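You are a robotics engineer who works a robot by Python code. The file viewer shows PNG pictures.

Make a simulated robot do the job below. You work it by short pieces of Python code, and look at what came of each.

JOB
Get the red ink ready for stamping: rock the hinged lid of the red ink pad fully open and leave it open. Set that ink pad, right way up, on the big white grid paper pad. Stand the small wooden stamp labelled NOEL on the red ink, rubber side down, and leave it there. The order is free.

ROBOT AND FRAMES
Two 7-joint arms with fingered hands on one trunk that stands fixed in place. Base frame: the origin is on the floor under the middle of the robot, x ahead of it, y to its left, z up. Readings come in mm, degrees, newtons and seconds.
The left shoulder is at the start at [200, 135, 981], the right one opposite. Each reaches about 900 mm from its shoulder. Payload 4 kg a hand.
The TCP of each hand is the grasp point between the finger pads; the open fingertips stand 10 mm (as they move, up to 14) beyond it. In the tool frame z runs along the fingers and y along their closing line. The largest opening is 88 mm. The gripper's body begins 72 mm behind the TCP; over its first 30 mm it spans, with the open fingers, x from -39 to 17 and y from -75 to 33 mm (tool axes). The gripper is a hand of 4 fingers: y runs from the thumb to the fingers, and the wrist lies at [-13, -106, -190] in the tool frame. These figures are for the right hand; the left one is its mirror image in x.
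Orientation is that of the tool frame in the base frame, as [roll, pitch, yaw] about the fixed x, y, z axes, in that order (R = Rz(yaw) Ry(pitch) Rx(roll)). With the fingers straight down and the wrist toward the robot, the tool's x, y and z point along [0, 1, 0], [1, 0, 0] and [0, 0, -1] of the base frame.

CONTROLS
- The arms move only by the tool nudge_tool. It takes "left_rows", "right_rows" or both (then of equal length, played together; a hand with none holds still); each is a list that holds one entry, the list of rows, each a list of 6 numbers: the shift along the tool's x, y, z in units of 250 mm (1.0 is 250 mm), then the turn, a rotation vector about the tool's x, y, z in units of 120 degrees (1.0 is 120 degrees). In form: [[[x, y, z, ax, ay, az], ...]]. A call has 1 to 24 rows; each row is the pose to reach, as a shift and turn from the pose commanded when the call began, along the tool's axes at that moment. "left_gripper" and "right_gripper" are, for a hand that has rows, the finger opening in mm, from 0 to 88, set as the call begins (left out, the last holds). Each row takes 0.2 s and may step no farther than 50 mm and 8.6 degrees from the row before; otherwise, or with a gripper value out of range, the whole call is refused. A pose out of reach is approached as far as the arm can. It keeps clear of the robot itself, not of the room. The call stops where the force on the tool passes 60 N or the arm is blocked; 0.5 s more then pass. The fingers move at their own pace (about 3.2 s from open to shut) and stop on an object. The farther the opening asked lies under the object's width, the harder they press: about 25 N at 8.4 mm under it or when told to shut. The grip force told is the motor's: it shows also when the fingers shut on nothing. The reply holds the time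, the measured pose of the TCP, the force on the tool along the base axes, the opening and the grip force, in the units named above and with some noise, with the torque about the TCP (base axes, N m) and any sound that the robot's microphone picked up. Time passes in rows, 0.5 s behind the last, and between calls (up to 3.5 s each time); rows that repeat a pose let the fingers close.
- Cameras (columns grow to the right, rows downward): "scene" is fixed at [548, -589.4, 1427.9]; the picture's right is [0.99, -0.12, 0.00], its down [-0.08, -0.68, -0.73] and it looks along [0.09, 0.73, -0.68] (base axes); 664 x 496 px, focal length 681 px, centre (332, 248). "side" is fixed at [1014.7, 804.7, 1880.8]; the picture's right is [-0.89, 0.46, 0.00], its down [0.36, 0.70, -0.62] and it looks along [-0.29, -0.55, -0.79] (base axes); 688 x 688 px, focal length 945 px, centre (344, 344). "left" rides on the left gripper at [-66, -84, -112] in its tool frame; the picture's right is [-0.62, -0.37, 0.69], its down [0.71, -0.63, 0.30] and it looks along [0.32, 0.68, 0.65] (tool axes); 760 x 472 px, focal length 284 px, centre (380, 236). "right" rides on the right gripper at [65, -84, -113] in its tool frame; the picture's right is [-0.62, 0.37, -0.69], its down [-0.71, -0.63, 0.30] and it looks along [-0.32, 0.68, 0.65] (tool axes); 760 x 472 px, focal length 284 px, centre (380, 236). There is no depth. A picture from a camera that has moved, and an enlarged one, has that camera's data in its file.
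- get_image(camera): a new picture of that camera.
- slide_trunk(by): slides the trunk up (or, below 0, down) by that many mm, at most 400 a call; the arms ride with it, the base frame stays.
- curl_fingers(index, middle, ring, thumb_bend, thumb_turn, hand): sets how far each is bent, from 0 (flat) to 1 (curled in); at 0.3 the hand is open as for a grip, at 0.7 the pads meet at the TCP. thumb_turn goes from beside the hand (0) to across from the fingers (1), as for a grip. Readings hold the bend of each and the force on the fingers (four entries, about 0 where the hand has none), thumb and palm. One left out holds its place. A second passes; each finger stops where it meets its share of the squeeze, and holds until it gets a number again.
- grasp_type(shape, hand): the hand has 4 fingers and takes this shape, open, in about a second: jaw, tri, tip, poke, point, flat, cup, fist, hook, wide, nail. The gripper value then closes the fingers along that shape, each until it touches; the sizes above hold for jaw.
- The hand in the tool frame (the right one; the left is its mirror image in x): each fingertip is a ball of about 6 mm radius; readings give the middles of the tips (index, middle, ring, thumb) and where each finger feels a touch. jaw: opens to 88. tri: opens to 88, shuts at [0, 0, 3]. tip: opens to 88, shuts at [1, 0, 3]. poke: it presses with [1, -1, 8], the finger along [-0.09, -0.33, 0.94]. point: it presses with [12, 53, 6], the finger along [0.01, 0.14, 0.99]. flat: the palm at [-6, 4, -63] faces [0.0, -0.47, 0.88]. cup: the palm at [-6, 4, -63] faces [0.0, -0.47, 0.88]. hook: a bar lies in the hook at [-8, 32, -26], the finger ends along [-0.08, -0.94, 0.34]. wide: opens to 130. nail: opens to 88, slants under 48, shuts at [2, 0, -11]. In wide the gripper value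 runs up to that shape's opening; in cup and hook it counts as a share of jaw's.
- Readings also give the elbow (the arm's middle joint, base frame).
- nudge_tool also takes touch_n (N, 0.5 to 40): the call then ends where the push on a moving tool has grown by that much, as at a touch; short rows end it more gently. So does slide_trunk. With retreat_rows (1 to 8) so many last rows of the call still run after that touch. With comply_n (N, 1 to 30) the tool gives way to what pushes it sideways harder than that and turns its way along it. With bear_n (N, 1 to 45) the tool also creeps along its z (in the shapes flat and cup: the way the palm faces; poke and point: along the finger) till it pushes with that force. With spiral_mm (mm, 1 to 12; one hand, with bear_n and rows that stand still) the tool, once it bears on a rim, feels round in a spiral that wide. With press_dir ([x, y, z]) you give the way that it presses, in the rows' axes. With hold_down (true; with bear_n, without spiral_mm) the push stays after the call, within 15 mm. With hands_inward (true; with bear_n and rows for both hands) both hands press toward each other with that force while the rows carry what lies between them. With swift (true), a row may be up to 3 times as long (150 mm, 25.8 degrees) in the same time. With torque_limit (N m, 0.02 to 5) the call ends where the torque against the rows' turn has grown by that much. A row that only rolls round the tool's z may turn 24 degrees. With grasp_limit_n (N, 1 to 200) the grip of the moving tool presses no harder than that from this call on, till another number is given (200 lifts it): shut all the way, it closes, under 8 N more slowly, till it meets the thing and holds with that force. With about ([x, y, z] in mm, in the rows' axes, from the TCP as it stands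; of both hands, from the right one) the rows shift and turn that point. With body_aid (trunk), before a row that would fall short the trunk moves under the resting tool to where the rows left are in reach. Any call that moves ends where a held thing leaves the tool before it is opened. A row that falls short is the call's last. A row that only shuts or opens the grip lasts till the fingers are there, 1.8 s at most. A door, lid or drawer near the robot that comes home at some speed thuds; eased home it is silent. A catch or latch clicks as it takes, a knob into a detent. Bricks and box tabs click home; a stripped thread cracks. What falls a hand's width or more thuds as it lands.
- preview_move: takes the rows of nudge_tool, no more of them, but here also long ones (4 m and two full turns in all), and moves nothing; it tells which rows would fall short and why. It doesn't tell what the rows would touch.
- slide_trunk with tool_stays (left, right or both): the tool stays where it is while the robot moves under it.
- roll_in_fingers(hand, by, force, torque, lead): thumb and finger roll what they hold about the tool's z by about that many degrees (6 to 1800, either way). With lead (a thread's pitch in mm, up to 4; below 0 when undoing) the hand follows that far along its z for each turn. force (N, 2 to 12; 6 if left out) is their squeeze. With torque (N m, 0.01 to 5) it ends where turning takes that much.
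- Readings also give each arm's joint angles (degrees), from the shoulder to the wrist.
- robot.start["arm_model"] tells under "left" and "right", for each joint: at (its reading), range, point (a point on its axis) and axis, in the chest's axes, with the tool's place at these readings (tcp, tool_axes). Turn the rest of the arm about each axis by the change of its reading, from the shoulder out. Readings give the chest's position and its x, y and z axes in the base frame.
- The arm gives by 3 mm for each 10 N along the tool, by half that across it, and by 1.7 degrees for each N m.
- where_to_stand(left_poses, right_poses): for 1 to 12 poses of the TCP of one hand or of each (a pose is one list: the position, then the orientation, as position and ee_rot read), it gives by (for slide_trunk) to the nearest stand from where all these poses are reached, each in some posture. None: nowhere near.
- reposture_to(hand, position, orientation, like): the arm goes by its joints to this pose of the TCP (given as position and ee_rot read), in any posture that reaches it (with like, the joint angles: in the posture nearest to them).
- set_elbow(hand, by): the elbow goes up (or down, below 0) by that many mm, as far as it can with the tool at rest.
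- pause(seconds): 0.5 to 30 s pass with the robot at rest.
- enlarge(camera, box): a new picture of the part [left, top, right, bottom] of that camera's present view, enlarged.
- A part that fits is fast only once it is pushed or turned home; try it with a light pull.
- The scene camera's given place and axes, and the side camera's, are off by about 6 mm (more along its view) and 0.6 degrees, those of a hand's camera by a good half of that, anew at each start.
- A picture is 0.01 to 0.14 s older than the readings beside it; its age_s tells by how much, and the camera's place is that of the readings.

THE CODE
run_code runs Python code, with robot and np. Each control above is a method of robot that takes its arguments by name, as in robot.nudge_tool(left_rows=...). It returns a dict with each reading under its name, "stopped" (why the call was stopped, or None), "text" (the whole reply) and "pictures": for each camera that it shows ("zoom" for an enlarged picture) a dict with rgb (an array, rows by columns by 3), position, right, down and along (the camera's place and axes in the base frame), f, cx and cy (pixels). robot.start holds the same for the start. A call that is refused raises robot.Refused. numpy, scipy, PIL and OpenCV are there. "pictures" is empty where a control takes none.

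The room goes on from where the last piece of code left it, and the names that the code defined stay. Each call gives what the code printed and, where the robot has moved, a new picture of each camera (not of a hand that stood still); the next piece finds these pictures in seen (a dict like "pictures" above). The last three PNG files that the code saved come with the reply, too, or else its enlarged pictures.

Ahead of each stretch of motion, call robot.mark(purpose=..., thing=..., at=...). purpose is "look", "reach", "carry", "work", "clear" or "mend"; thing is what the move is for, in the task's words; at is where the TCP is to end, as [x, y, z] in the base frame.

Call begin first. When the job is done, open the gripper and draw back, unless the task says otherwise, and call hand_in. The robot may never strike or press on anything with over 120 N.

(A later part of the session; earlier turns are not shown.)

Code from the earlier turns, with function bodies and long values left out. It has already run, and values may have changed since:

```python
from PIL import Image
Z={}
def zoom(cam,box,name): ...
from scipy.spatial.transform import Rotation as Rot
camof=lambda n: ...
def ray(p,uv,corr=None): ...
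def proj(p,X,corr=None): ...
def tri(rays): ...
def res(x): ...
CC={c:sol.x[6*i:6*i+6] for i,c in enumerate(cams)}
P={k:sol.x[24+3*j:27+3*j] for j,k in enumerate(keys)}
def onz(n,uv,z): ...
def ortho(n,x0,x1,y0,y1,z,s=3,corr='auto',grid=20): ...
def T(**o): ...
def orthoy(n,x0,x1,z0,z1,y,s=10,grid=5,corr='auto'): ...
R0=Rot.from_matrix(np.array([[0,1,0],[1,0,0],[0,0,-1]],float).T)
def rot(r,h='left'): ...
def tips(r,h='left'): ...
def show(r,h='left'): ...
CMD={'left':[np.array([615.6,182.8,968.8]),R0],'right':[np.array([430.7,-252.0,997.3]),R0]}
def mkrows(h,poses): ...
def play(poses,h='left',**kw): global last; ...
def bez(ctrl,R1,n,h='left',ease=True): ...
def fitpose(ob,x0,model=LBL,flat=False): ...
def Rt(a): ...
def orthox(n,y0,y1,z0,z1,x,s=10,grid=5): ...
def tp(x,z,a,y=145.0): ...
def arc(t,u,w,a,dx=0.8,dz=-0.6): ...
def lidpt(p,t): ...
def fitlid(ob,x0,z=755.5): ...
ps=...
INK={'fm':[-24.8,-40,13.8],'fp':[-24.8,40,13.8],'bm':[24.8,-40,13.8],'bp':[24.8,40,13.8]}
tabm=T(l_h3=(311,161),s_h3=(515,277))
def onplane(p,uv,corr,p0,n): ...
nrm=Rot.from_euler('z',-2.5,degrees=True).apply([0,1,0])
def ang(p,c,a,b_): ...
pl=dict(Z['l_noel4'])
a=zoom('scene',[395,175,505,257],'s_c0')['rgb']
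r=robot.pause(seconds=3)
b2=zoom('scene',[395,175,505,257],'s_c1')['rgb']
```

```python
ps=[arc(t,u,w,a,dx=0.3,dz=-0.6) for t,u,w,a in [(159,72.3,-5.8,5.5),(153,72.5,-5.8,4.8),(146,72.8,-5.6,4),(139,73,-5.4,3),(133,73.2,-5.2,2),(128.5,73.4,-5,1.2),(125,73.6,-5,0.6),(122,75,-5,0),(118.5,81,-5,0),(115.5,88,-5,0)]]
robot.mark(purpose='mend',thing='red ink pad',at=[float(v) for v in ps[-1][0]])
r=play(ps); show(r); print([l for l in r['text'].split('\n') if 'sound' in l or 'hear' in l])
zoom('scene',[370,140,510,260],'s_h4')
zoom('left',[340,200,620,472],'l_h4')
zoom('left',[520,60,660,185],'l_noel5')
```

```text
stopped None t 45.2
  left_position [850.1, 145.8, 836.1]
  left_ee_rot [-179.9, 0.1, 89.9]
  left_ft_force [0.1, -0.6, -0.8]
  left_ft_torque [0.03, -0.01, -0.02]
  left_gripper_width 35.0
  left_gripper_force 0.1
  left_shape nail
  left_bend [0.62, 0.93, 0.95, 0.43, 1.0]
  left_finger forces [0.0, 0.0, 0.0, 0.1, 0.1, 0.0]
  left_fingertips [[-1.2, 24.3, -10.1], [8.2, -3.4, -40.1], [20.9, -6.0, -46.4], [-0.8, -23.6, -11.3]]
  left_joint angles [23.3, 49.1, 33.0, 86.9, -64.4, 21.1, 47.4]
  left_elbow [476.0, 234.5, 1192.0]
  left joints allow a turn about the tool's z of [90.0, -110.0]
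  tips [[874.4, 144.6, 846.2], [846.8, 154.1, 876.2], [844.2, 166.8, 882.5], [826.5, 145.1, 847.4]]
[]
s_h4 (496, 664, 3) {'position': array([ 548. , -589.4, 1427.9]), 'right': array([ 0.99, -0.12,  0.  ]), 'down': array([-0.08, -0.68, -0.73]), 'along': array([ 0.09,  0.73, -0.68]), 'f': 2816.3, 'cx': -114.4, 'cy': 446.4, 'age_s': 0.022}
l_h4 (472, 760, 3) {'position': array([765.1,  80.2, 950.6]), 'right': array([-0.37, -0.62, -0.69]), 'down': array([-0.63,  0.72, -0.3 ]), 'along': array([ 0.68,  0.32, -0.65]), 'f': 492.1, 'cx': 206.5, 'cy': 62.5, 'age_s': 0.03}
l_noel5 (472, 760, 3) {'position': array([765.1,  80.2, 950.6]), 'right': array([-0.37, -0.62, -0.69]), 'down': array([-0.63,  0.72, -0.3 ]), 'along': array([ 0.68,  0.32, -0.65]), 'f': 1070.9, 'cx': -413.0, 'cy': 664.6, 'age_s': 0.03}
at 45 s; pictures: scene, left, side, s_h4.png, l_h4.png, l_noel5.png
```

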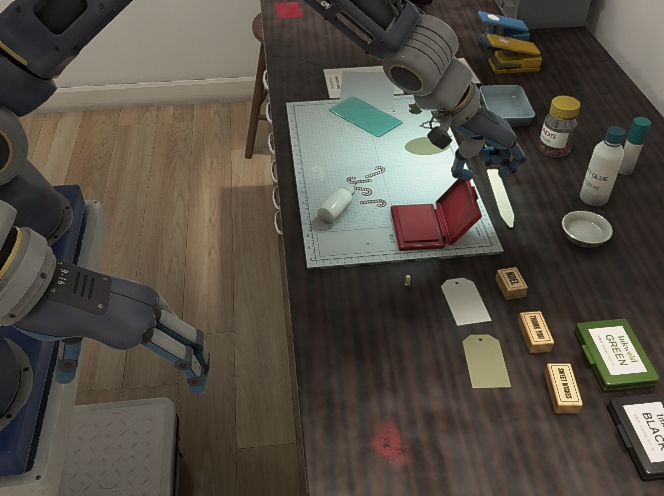

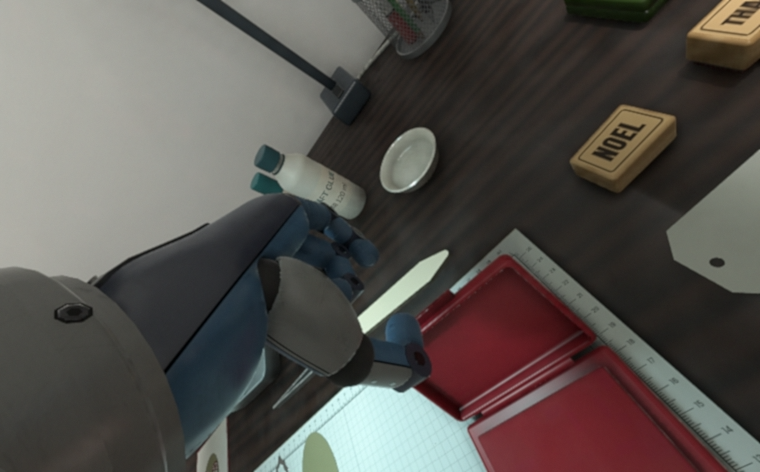

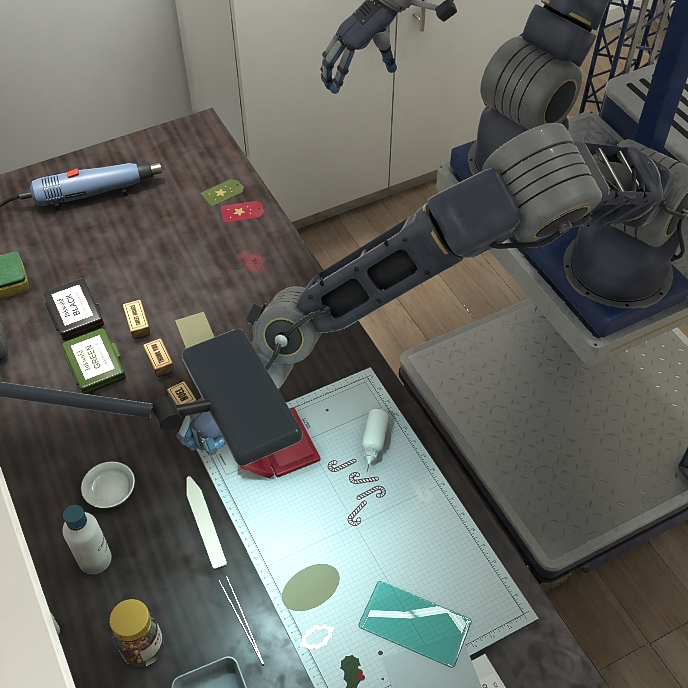

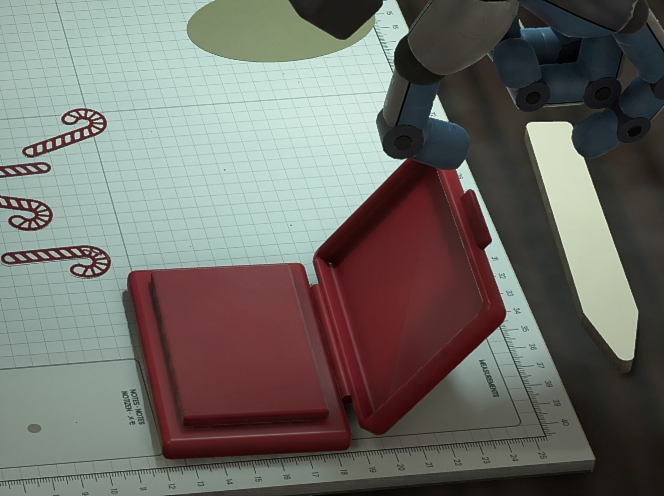

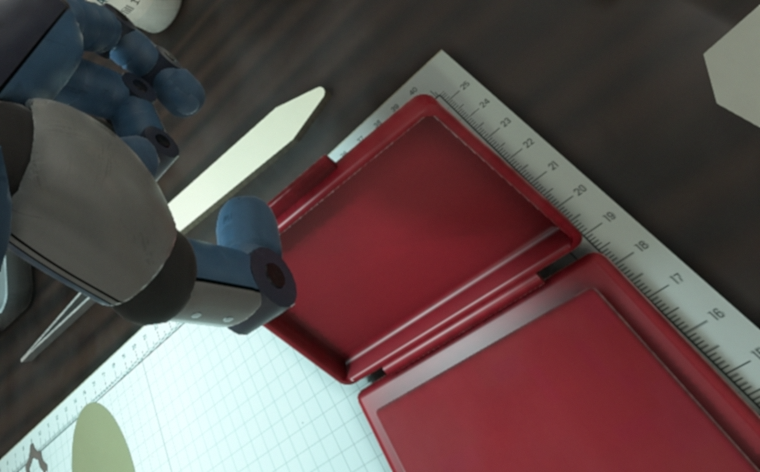

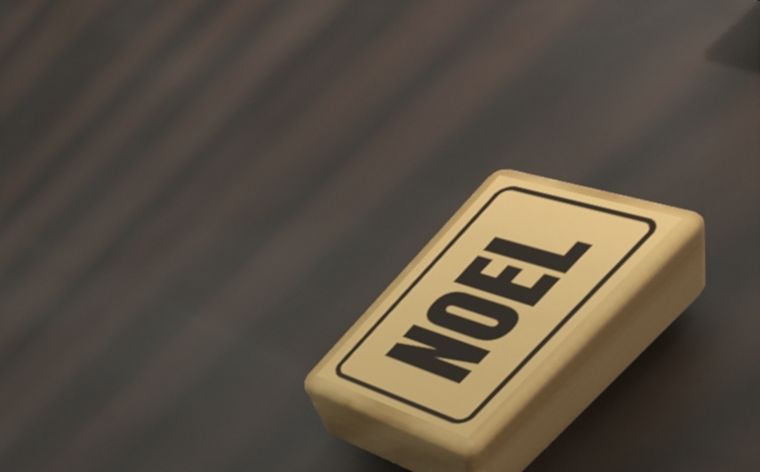

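```python
print('lid now',ang(Z['s_h4'],CC['scene'],(366,416),(491,309)),ang(Z['l_h4'],CC['left'],(572,239),(430,113)))
c=np.array([onz('l_noel5',uv,773.3) for uv in [(660,222),(502,184),(464,425),(332,375)]]); print(c,c.mean(0))
c0=np.array([P[k] for k in ('n1','n2','n3','n4')]); print(c0.mean(0))
d=c[2]+c[3]-c[0]-c[1]; yaw=np.degrees(np.arctan2(-d[0],d[1])); print(yaw)
sc=(c.mean(0)+c0.mean(0))/2
Rs=Rot.from_euler('z',4.7,degrees=True)*R0
robot.mark(purpose='reach',thing='NOEL stamp',at=[float(sc[0]),float(sc[1]),768])
ps=bez([[855,40,845],[sc[0],sc[1],808]],Rs,9)
print(robot.preview_move(left_rows=mkrows('left',ps+[([sc[0],sc[1],767],Rs)]))['text'])
r=play(ps)
r=robot.grasp_type(shape='tri',hand='left'); show(r)
zoom('left',[300,170,540,400],'l_h5')
zoom('scene',[440,210,580,315],'s_h5')
```

```text
lid now (np.float64(128.63749269222728), np.float64(58.903370506387226)) (np.float64(125.4171161953225), np.float64(58.348104238115894))
[[850.06  -6.65 773.3 ]
 [870.96  -4.85 773.3 ]
 [847.05  26.7  773.3 ]
 [867.36  28.95 773.3 ]] [858.86  11.04 773.3 ]
[860.55  11.06 772.95]
5.627807345690237
every row is in reach
left fingertips at the last pose, as now bent (base frame): [[883.0, 11.0, 780.0], [856.0, 18.0, 810.0], [852.0, 30.0, 816.0], [836.0, 7.0, 781.0]]
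stopped None t 48.2
  left_position [858.1, 9.5, 811.5]
  left_ee_rot [179.8, -0.1, 94.4]
  left_ft_force [0.7, -0.1, 0.5]
  left_ft_torque [0.01, 0.01, 0.0]
  left_gripper_width 79.3
  left_gripper_force 0.0
  left_shape tri
  left_bend [0.32, 0.36, 0.95, 0.35, 0.98]
  left_finger forces [0.0, 0.0, 0.0, 0.1, 0.0, 0.1]
  left_fingertips [[-4.5, 48.1, 3.4], [6.4, 44.4, 4.4], [20.9, -6.0, -46.4], [-0.9, -48.8, 2.0]]
  left_joint angles [2.3, 52.0, 24.1, 81.8, -71.9, 26.8, 71.9]
  left_elbow [504.2, 131.7, 1177.2]
  tips [[906.4, 8.7, 808.3], [901.9, 19.3, 807.3], [850.4, 29.8, 857.9], [809.5, 4.9, 809.3]]
l_h5 (472, 760, 3) {'position': array([778.8, -60.9, 926. ]), 'right': array([-0.32, -0.65, -0.69]), 'down': array([-0.68,  0.66, -0.31]), 'along': array([ 0.66,  0.38, -0.65]), 'f': 582.0, 'cx': 297.9, 'cy': 135.4, 'age_s': 0.033}
s_h5 (496, 664, 3) {'position': array([ 548. , -589.4, 1427.9]), 'right': array([ 0.99, -0.12,  0.  ]), 'down': array([-0.08, -0.68, -0.73]), 'along': array([ 0.09,  0.73, -0.68]), 'f': 3218.7, 'cx': -508.8, 'cy': 179.5, 'age_s': 0.024}
at 49 s; pictures: scene, left, side, l_h5.png, s_h5.png
```

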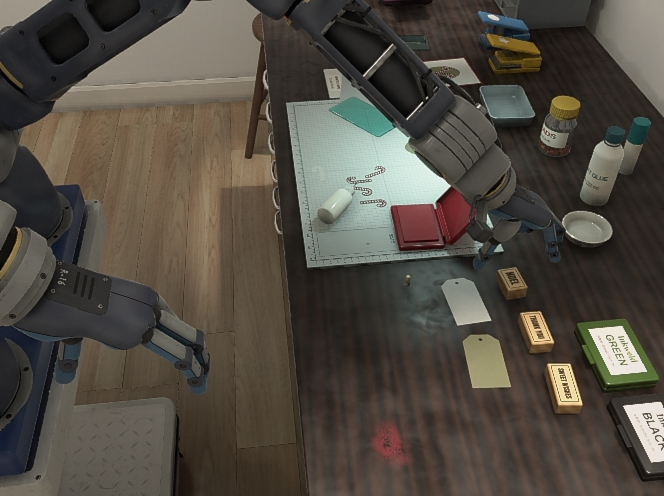

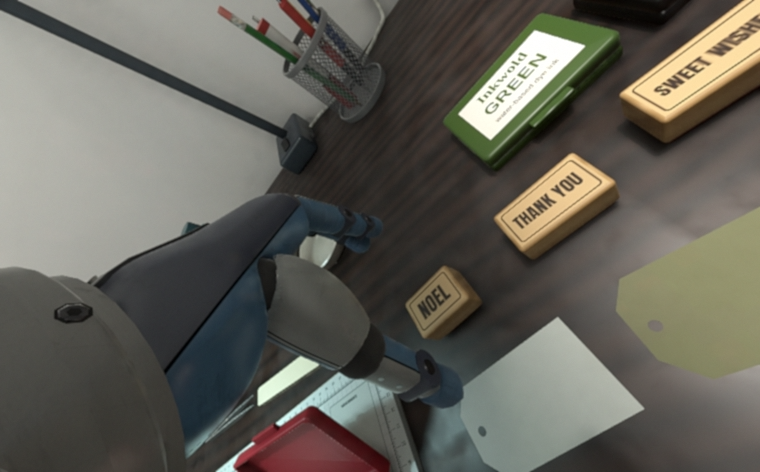

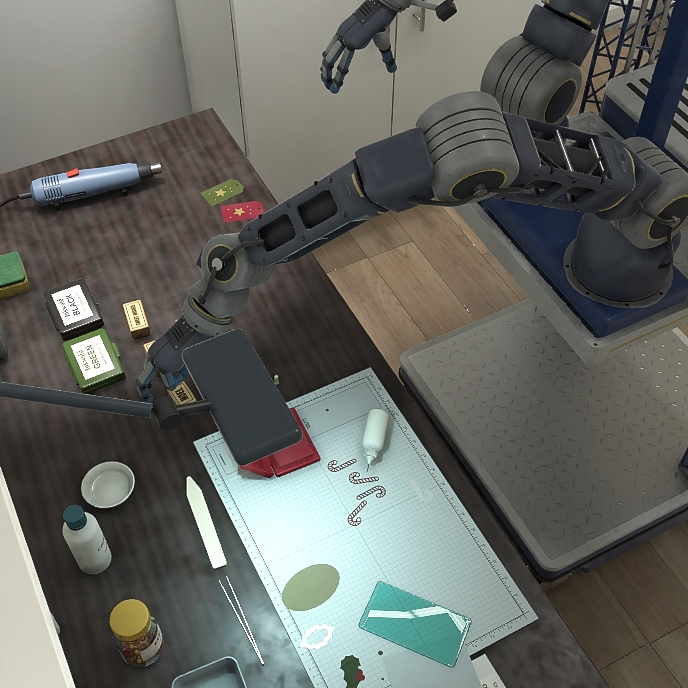

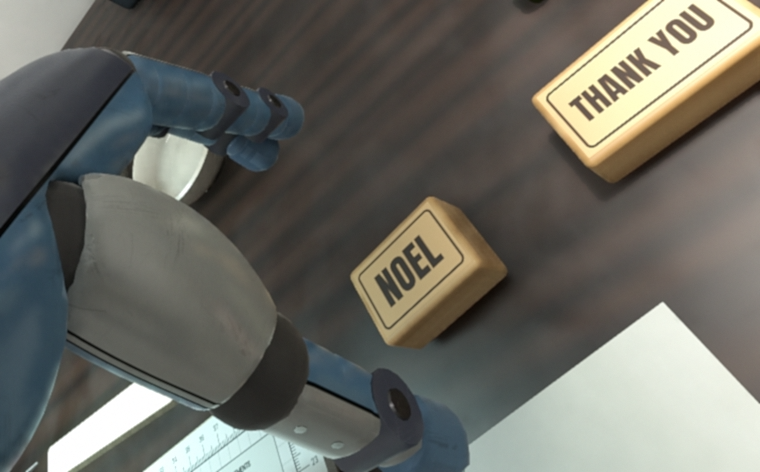

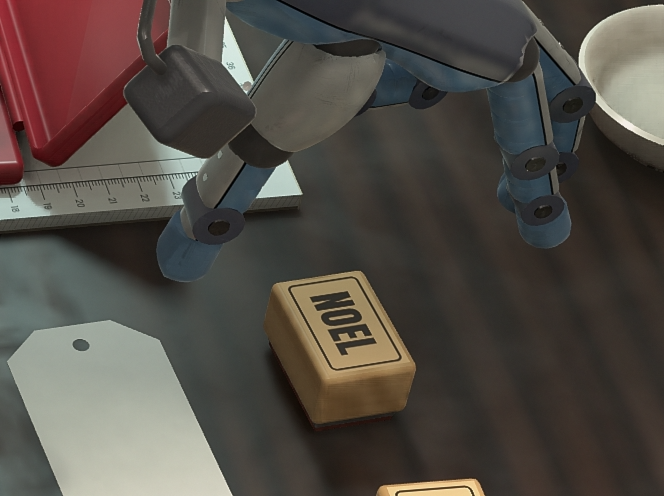

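```python
c=np.array([onz('l_h5',uv,773.3) for uv in [(467,259),(427,207),(387,330),(355,275)]]); print(c,c.mean(0))
g=np.array([860.8,11.6,766.5])
assert np.linalg.norm(c.mean(0)[:2]-g[:2])<3.5
robot.mark(purpose='reach',thing='NOEL stamp',at=[float(v) for v in g])
r=play(bez([g],Rs,7),left_gripper=44,grasp_limit_n=10); show(r)
assert r['stopped'] is None
r=play([(g,Rs)],left_gripper=14); show(r)
zoom('left',[300,190,480,370],'l_h5')
zoom('scene',[455,225,565,310],'s_h5')
```

```text
[[850.71  -5.91 773.3 ]
 [872.1   -3.65 773.3 ]
 [848.3   28.08 773.3 ]
 [869.96  30.44 773.3 ]] [860.27  12.24 773.3 ]
stopped None t 50.4
  left_position [859.7, 11.2, 769.5]
  left_ee_rot [179.8, -0.1, 94.4]
  left_ft_force [0.8, 0.3, 0.1]
  left_ft_torque [-0.03, 0.0, 0.0]
  left_gripper_width 44.2
  left_gripper_force 0.1
  left_shape tri
  left_bend [0.5, 0.5, 0.95, 0.5, 1.0]
  left_finger forces [0.0, 0.0, 0.1, 0.1, 0.0, 0.0]
  left_fingertips [[-6.3, 28.1, 3.2], [7.7, 28.1, 2.5], [20.8, -6.3, -48.0], [-0.4, -29.2, 1.7]]
  left_joint angles [-0.7, 55.8, 19.0, 81.2, -76.5, 22.8, 78.4]
  left_elbow [517.0, 120.4, 1153.2]
  left joints allow a turn about the tool's z of [100.0, -80.0]
  tips [[888.2, 7.1, 766.4], [887.1, 21.0, 767.1], [851.7, 31.4, 817.5], [830.6, 8.6, 767.7]]
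stopped None t 51.5
  left_position [859.6, 10.8, 769.2]
  left_ee_rot [179.8, -0.1, 94.4]
  left_ft_force [1.0, 0.0, 0.1]
  left_mean force [-0.19, 0.06, 0.09]
  left_ft_torque [0.02, 0.02, 0.01]
  left_gripper_width 25.5
  left_gripper_force 10.2
  left_shape tri
  left_bend [0.59, 0.6, 0.98, 0.58, 1.0]
  left_finger forces [4.1, 3.8, 0.0, 0.0, 7.9, 0.1]
  left_fingertips [[-6.9, 18.0, 3.2], [7.4, 18.6, 3.2], [21.0, -6.1, -50.0], [0.0, -18.3, 1.5]]
  left_touch [[-7.2, 13.9, 3.4], [6.9, 14.1, 3.2], None, [-0.3, -14.4, 1.5]]
  left_joint angles [-0.8, 55.8, 19.0, 81.2, -76.5, 22.7, 78.5]
  left_elbow [515.9, 120.0, 1155.6]
  left joints allow a turn about the tool's z of [100.0, -80.0]
  tips [[878.1, 5.3, 766.1], [877.6, 19.6, 766.1], [851.7, 31.2, 819.2], [841.4, 9.4, 767.6]]
l_h5 (472, 760, 3) {'position': array([779.6, -61.5, 882.7]), 'right': array([-0.32, -0.65, -0.69]), 'down': array([-0.68,  0.66, -0.31]), 'along': array([ 0.66,  0.38, -0.65]), 'f': 743.7, 'cx': 353.8, 'cy': 120.6, 'age_s': 0.029}
s_h5 (496, 664, 3) {'position': array([ 548. , -589.4, 1427.9]), 'right': array([ 0.99, -0.12,  0.  ]), 'down': array([-0.08, -0.68, -0.73]), 'along': array([ 0.09,  0.73, -0.68]), 'f': 3976.0, 'cx': -706.7, 'cy': 134.2, 'age_s': 0.021}
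at 51 s; pictures: scene, left, side, l_h5.png, s_h5.png
```

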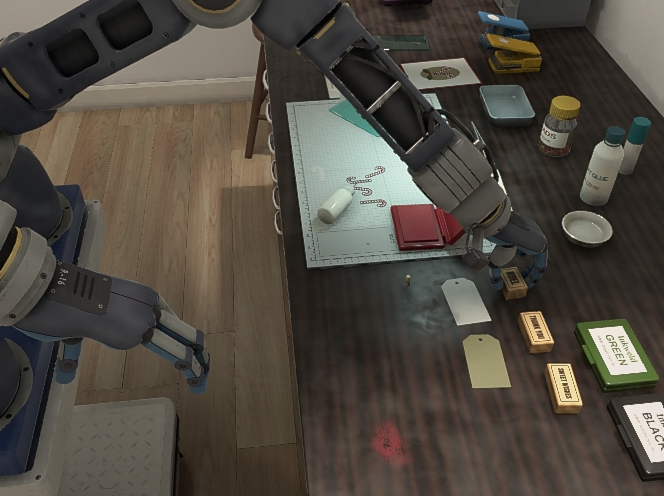

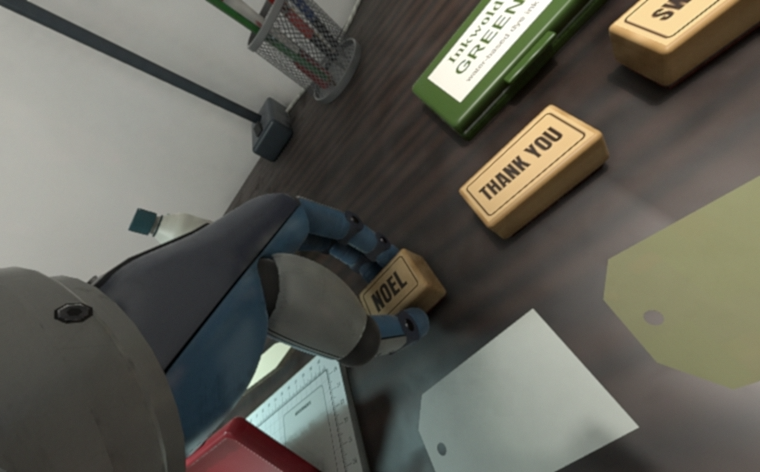

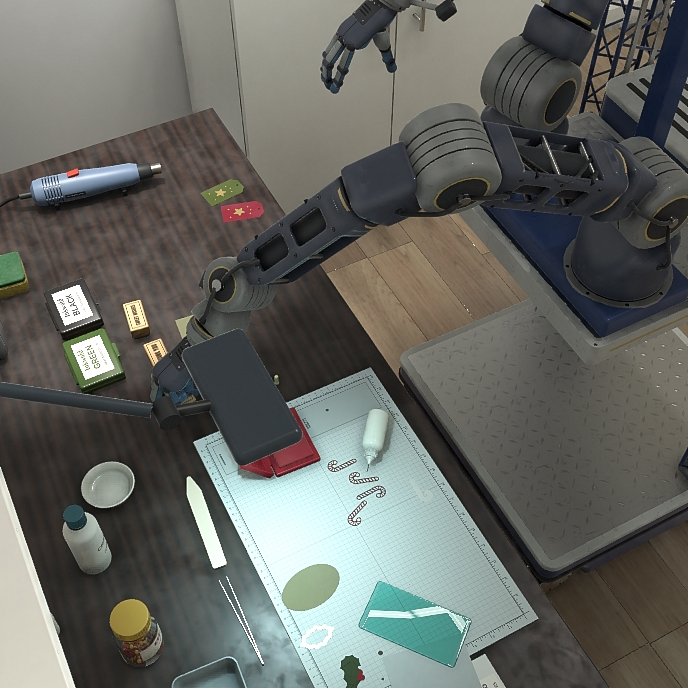

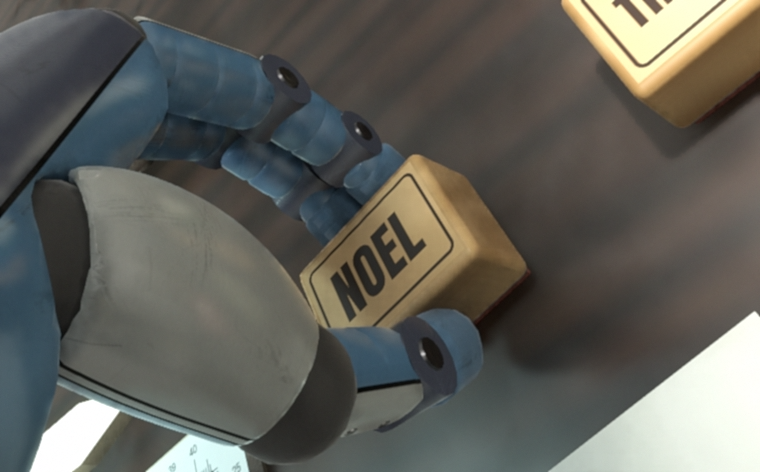

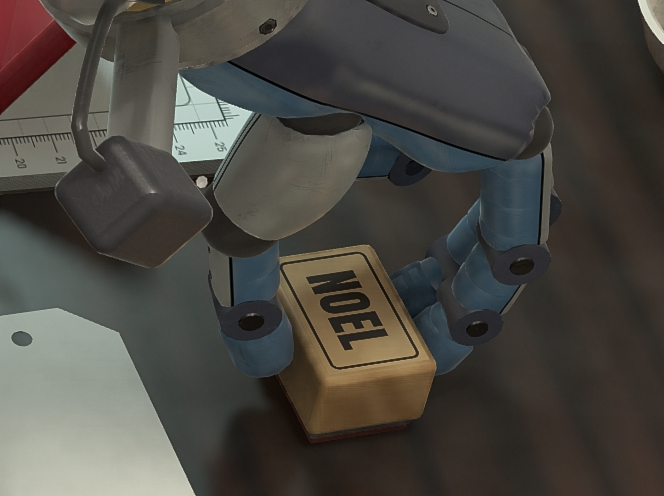

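```python
Rq=Rot.from_euler('z',-2.5,degrees=True)*R0
e=np.array([758.0,143.8,787.5])
ps=bez([[858,8,835],[745,-5,822],[752,135,835],e+[0,0,9]],Rq,13)
Rb=Rot.from_euler('z',-2.5,degrees=True)
L=np.array([np.array([758.9,143.3,755.5])+Rb.apply(lidpt([x,y,z],127)) for x in np.linspace(-38,33,20) for y in np.linspace(-48,48,25) for z in (9.2,18.6)])
sph=[([0,0,8],27),([0,-19,0],9),([0,-25,-40],13),([-7,19,3],8),([7,19,3],8),([9,33,-12],9),([9,42,-33],10),([-10,38,-28],10),([25,25,-35],10),([21,5,-35],10),([10,25,-70],30),([10,-20,-85],32),([13,-55,-122],48),([-66,-84,-112],25)]
cl=[min(np.min(np.linalg.norm(L-(p+R.apply(c_)),axis=1))-rad for c_,rad in sph) for p,R in ps]
for (p,R),c_ in zip(ps,cl): print(p,round(c_,1))
assert min(cl)>7
robot.mark(purpose='carry',thing='NOEL stamp',at=[float(v) for v in e])
r=play(ps); show(r)
zoom('left',[300,190,480,370],'l_h6')
zoom('scene',[360,150,500,260],'s_h6')
```

```text
[859.86  11.12 774.46] 49.2
[855.6   10.34 786.55] 52.3
[845.29  10.24 799.77] 52.9
[829.02  13.06 810.78] 50.0
[809.82  20.95 818.24] 44.3
[791.32  34.64 822.38] 38.5
[776.21  53.02 823.88] 31.8
[765.57  73.87 823.3 ] 27.7
[759.17  94.91 820.99] 28.0
[756.22 114.19 816.98] 28.6
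[755.79 129.95 811.11] 26.0
[756.84 140.18 803.5 ] 20.9
[758.  143.8 796.5] 16.1
stopped None t 54.6
  left_position [758.3, 143.7, 800.3]
  left_ee_rot [179.6, 0.0, 87.3]
  left_ft_force [-0.8, -0.2, -0.2]
  left_ft_torque [-0.03, 0.03, 0.01]
  left_gripper_width 24.6
  left_gripper_force 9.8
  left_shape tri
  left_bend [0.59, 0.6, 1.0, 0.58, 1.0]
  left_finger forces [4.3, 3.8, 0.0, 0.0, 8.2, 0.1]
  left_fingertips [[-6.9, 18.0, 3.2], [7.4, 18.6, 3.2], [21.4, -4.2, -54.6], [0.0, -18.3, 1.5]]
  left_touch [[-6.2, 14.6, 3.2], [6.7, 13.9, 2.6], None, [0.2, -14.2, 2.0]]
  left_joint angles [22.6, 40.8, 25.3, 110.0, -120.8, 11.1, 107.0]
  left_elbow [445.2, 222.0, 1230.7]
  left joints allow a turn about the tool's z of [330.0, -180.0]
  tips [[776.0, 136.0, 797.2], [777.2, 150.2, 797.2], [754.7, 165.3, 854.9], [740.0, 144.6, 798.7]]
l_h6 (472, 760, 3) {'position': array([669.9,  81.3, 913.5]), 'right': array([-0.39, -0.6 , -0.69]), 'down': array([-0.59,  0.74, -0.31]), 'along': array([ 0.7 ,  0.29, -0.65]), 'f': 743.7, 'cx': 353.8, 'cy': 120.6, 'age_s': 0.028}
s_h6 (496, 664, 3) {'position': array([ 548. , -589.4, 1427.9]), 'right': array([ 0.99, -0.12,  0.  ]), 'down': array([-0.08, -0.68, -0.73]), 'along': array([ 0.09,  0.73, -0.68]), 'f': 3072.4, 'cx': -109.9, 'cy': 441.9, 'age_s': 0.02}
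at 55 s; pictures: scene, left, side, l_h6.png, s_h6.png
```

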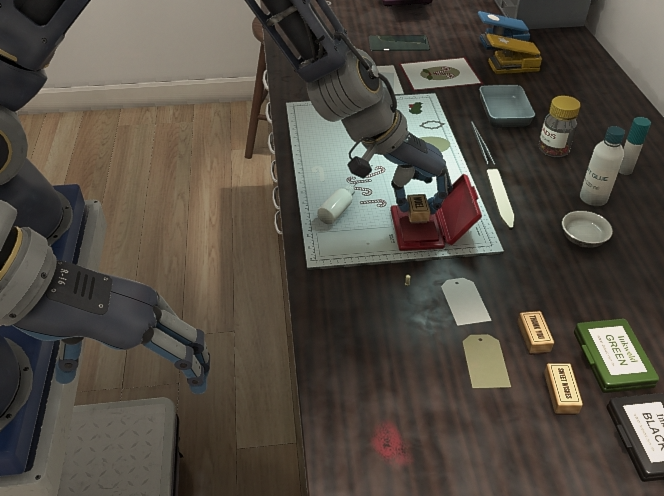

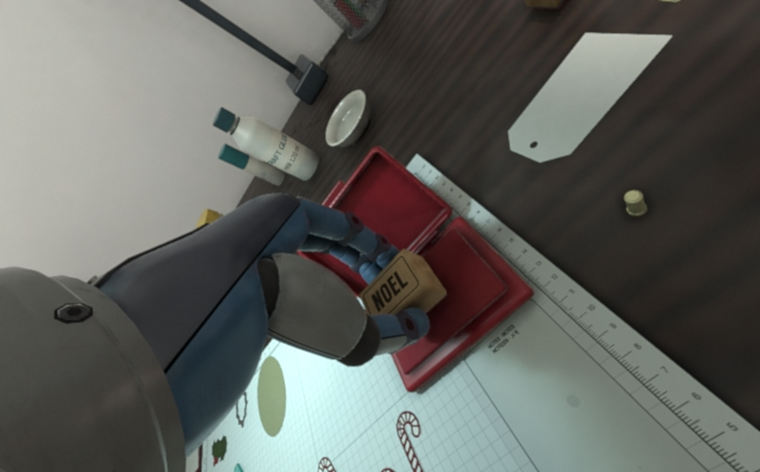

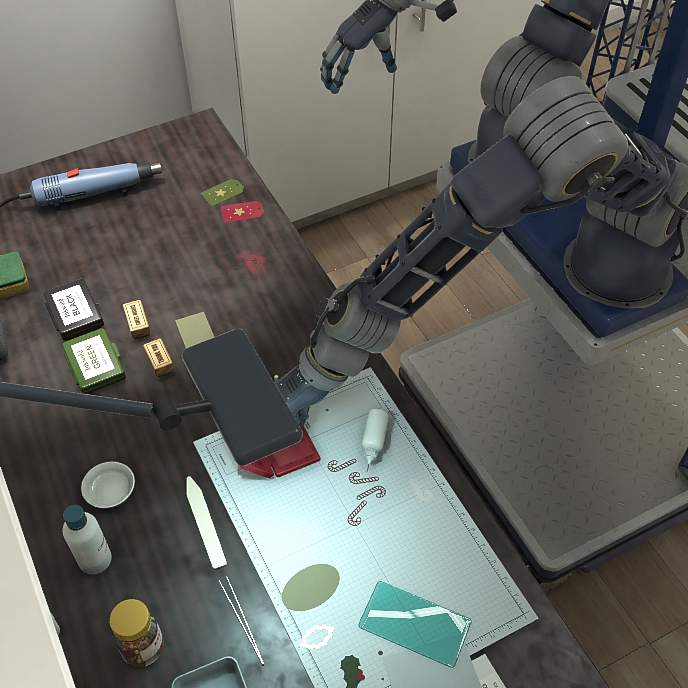

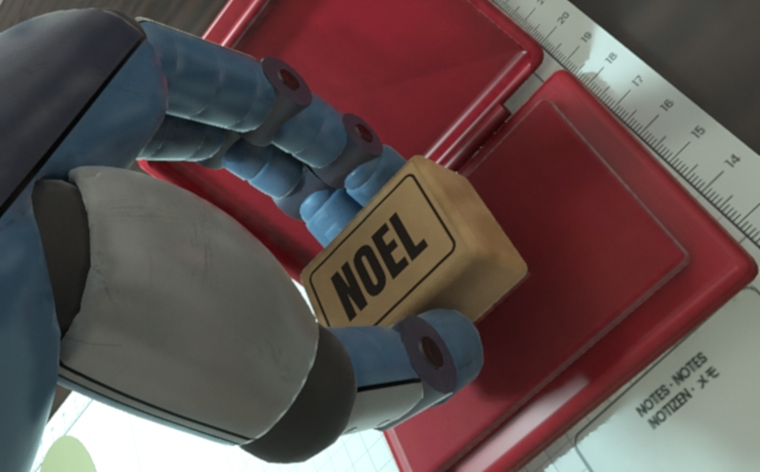

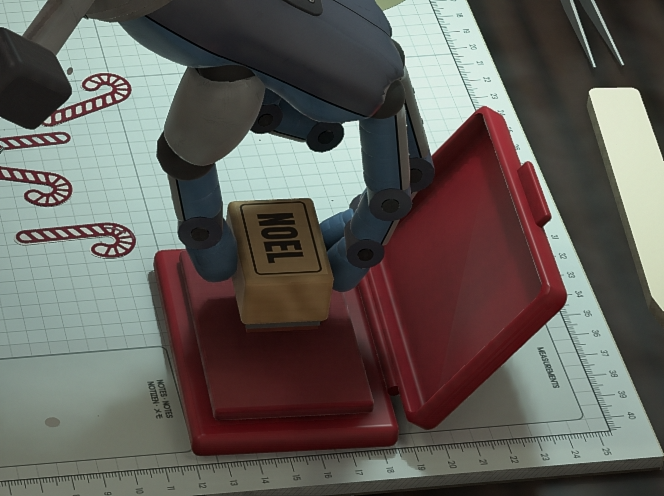

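```python
ps=[(e+[0.5,0,dz],Rq) for dz in (6,3,1,-0.2,-1.1,-2,-2.8,-3.6,-4.4,-5.2,-6)]
r=play(ps,touch_n=2.0); show(r)
zoom('left',[300,190,480,370],'l_h6')
zoom('scene',[375,165,495,260],'s_h6')
```

```text
stopped stopped in row 8 (left hand): the force on the tool changed by as much as was asked; the commanded pose now lies on the row's line, as far along as the tool got t 56.6
  left_position [758.7, 143.7, 788.3]
  left_ee_rot [179.6, 0.0, 87.3]
  left_ft_force [-0.2, 0.4, -0.1]
  left_ft_torque [0.0, -0.05, -0.01]
  left_gripper_width 24.6
  left_gripper_force 10.0
  left_shape tri
  left_bend [0.59, 0.6, 1.0, 0.58, 1.0]
  left_finger forces [4.6, 3.8, 0.0, 0.0, 8.3, 0.0]
  left_fingertips [[-6.9, 18.0, 3.2], [7.4, 18.6, 3.2], [21.4, -4.2, -54.6], [0.0, -18.3, 1.5]]
  left_touch [[-7.1, 14.0, 3.4], [6.9, 14.1, 2.9], None, [-0.1, -13.7, 2.3]]
  left_joint angles [24.4, 43.0, 27.7, 109.9, -123.3, 13.3, 107.9]
  left_elbow [455.6, 233.5, 1222.8]
  left joints allow a turn about the tool's z of [330.0, -180.0]
  tips [[776.4, 136.0, 785.2], [777.6, 150.2, 785.2], [755.1, 165.3, 842.9], [740.4, 144.6, 786.7]]
l_h6 (472, 760, 3) {'position': array([671.3,  83.5, 901.5]), 'right': array([-0.39, -0.6 , -0.7 ]), 'down': array([-0.59,  0.74, -0.31]), 'along': array([ 0.7 ,  0.29, -0.65]), 'f': 743.7, 'cx': 353.8, 'cy': 120.6, 'age_s': 0.041}
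s_h6 (496, 664, 3) {'position': array([ 548. , -589.4, 1427.9]), 'right': array([ 0.99, -0.12,  0.  ]), 'down': array([-0.08, -0.68, -0.73]), 'along': array([ 0.09,  0.73, -0.68]), 'f': 3557.5, 'cx': -205.8, 'cy': 433.3, 'age_s': 0.033}
at 57 s; pictures: scene, left, side, l_h6.png, s_h6.png
```

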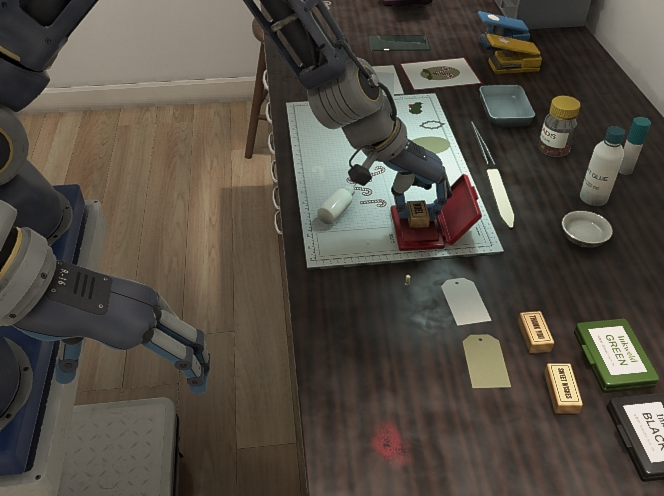

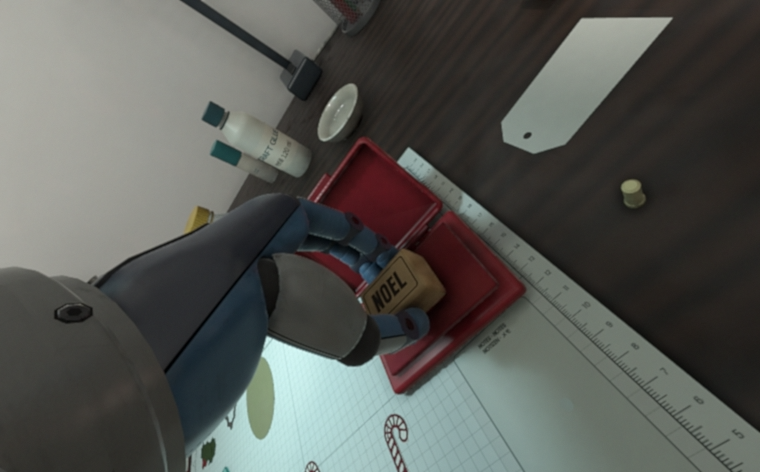

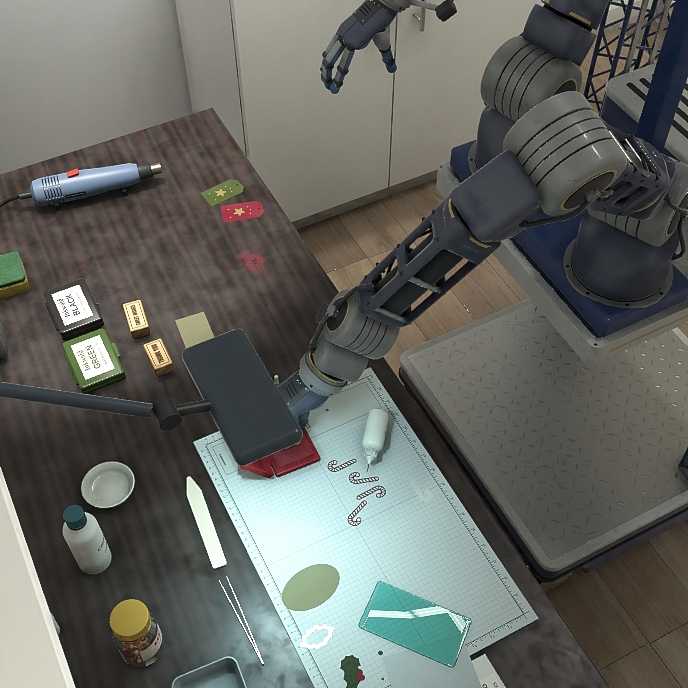

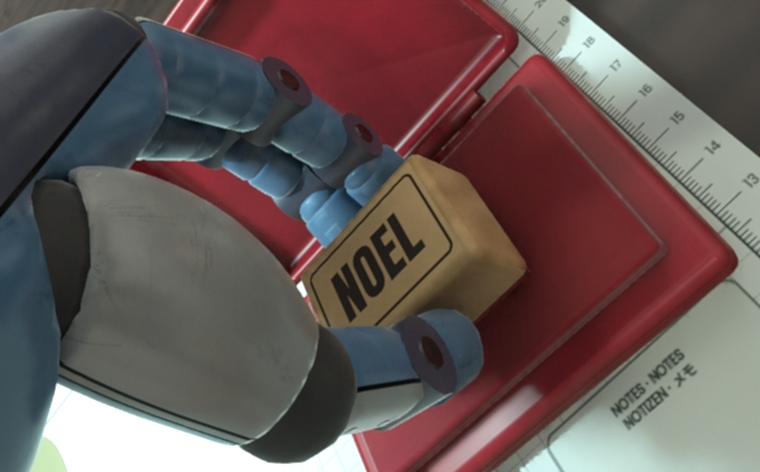

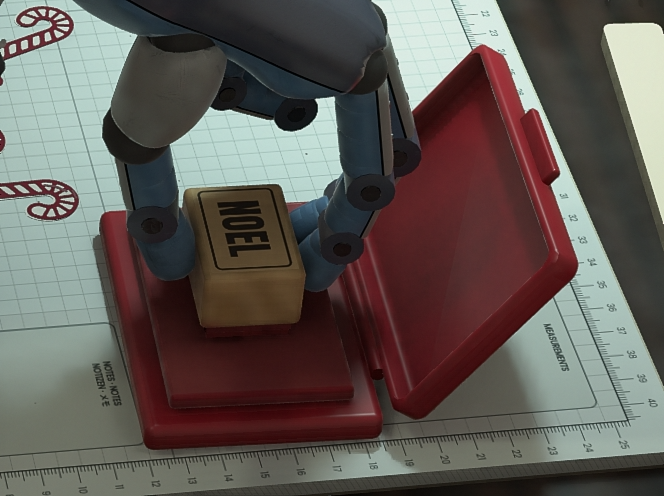

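```python
p,R=CMD['left']
robot.mark(purpose='clear',thing='NOEL stamp',at=[650,165,935])
r=play([(p,R)],left_gripper=38); print(r['left_gripper_width'],r['left_finger forces'],r['stopped'])
assert r['left_gripper_width']>33
r=play([(p+d,R) for d in ([0,0,5],[-0.5,0,14],[-1.5,0,25],[-4,0,38])]); print(r['stopped'])
r=play(bez([[742,146,890],[650,165,935]],R0,9),left_gripper=88); show(r)
zoom('scene',[370,140,510,260],'s_f')
zoom('left',[330,120,520,270],'l_f')
f=robot.get_image(camera='scene')['pictures']['scene']['rgb']
Image.fromarray(np.hstack([robot.start['pictures']['scene']['rgb'],f])).save('o1.png')
```

```text
37.6 [0.0, 0.0, 0.0, 0.0, 0.0, 0.1] None
None
stopped None t 61.1
  left_position [648.9, 164.7, 934.5]
  left_ee_rot [-179.7, 0.2, 90.2]
  left_ft_force [-1.0, -0.4, -0.6]
  left_ft_torque [-0.04, 0.02, 0.02]
  left_gripper_width 86.2
  left_gripper_force 0.1
  left_shape tri
  left_bend [0.32, 0.31, 0.95, 0.33, 0.98]
  left_finger forces [0.0, 0.1, 0.0, 0.1, 0.0, 0.0]
  left_fingertips [[-6.1, 45.9, 3.0], [7.7, 48.3, 3.3], [21.0, -5.8, -47.0], [-0.1, -50.3, 1.2]]
  left_joint angles [-20.1, 11.0, -29.7, 126.1, -127.5, -12.3, 124.3]
  left_elbow [302.7, 116.6, 1327.0]
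  left joints allow a turn about the tool's z of [330.0, 0.0]
  tips [[694.8, 158.7, 931.3], [697.2, 172.6, 930.9], [643.3, 185.8, 981.5], [598.6, 164.4, 933.6]]
s_f (496, 664, 3) {'position': array([ 548. , -589.4, 1427.9]), 'right': array([ 0.99, -0.12,  0.  ]), 'down': array([-0.08, -0.68, -0.73]), 'along': array([ 0.09,  0.73, -0.68]), 'f': 2816.3, 'cx': -114.4, 'cy': 446.4, 'age_s': 0.019}
l_f (472, 760, 3) {'position': array([ 565.6,   99. , 1050.7]), 'right': array([-0.37, -0.62, -0.69]), 'down': array([-0.63,  0.71, -0.3 ]), 'along': array([ 0.68,  0.33, -0.66]), 'f': 892.4, 'cx': 238.4, 'cy': 365.0, 'age_s': 0.027}
at 61 s; pictures: scene, left, side, s_f.png, l_f.png, o1.png
```

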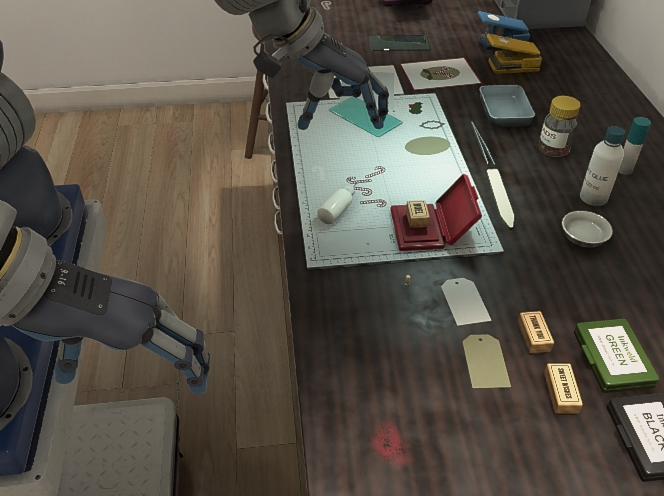

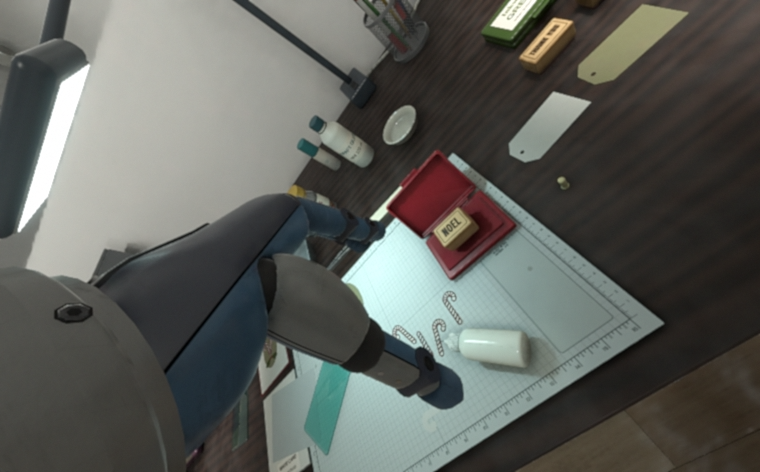

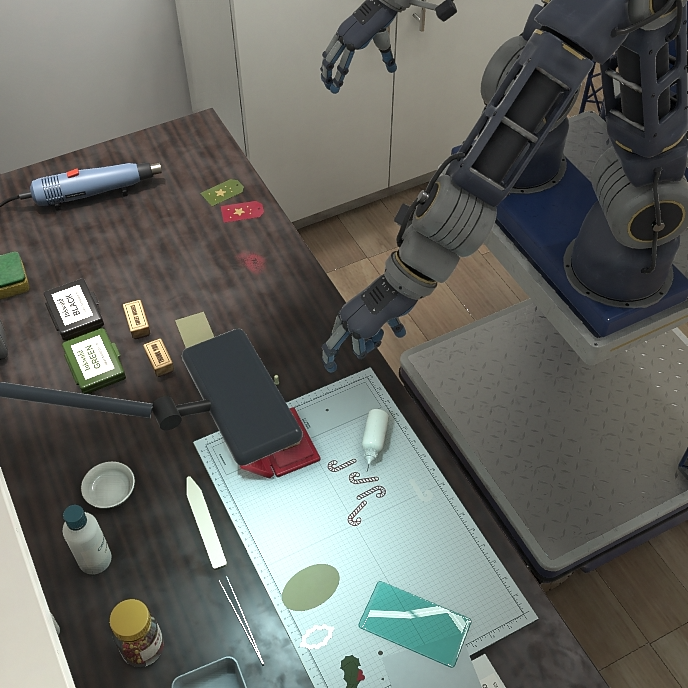

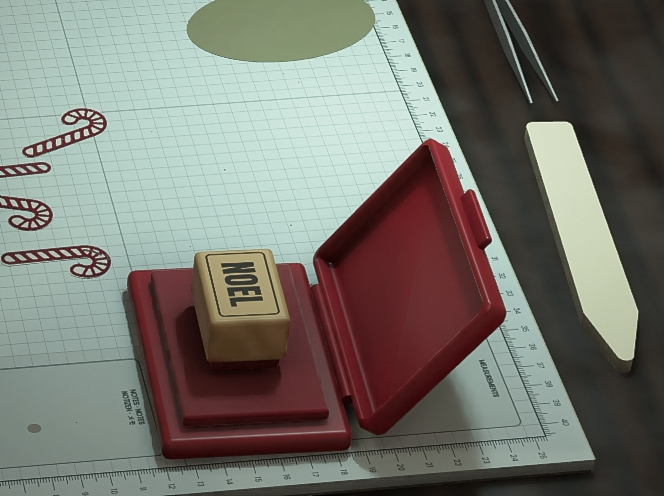

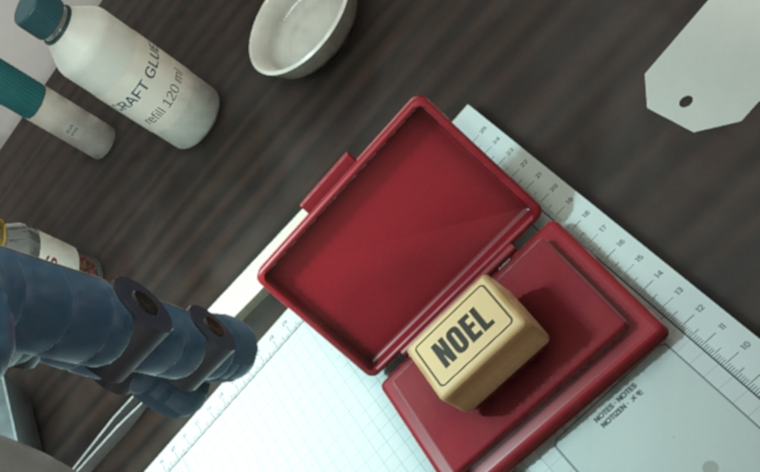

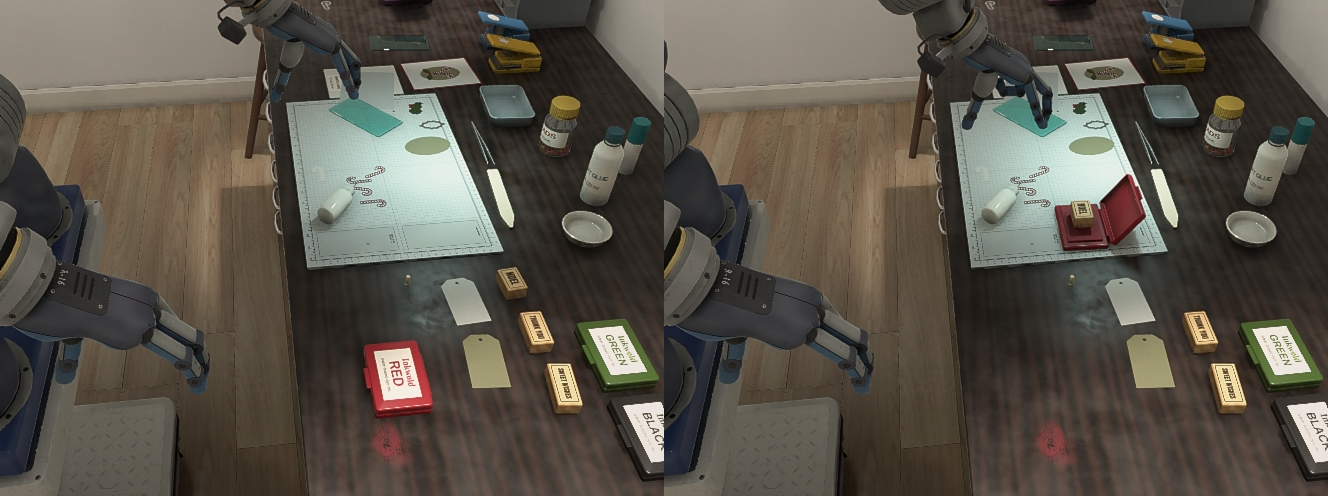

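Request:
hand_in()

```text
Handed in.
```

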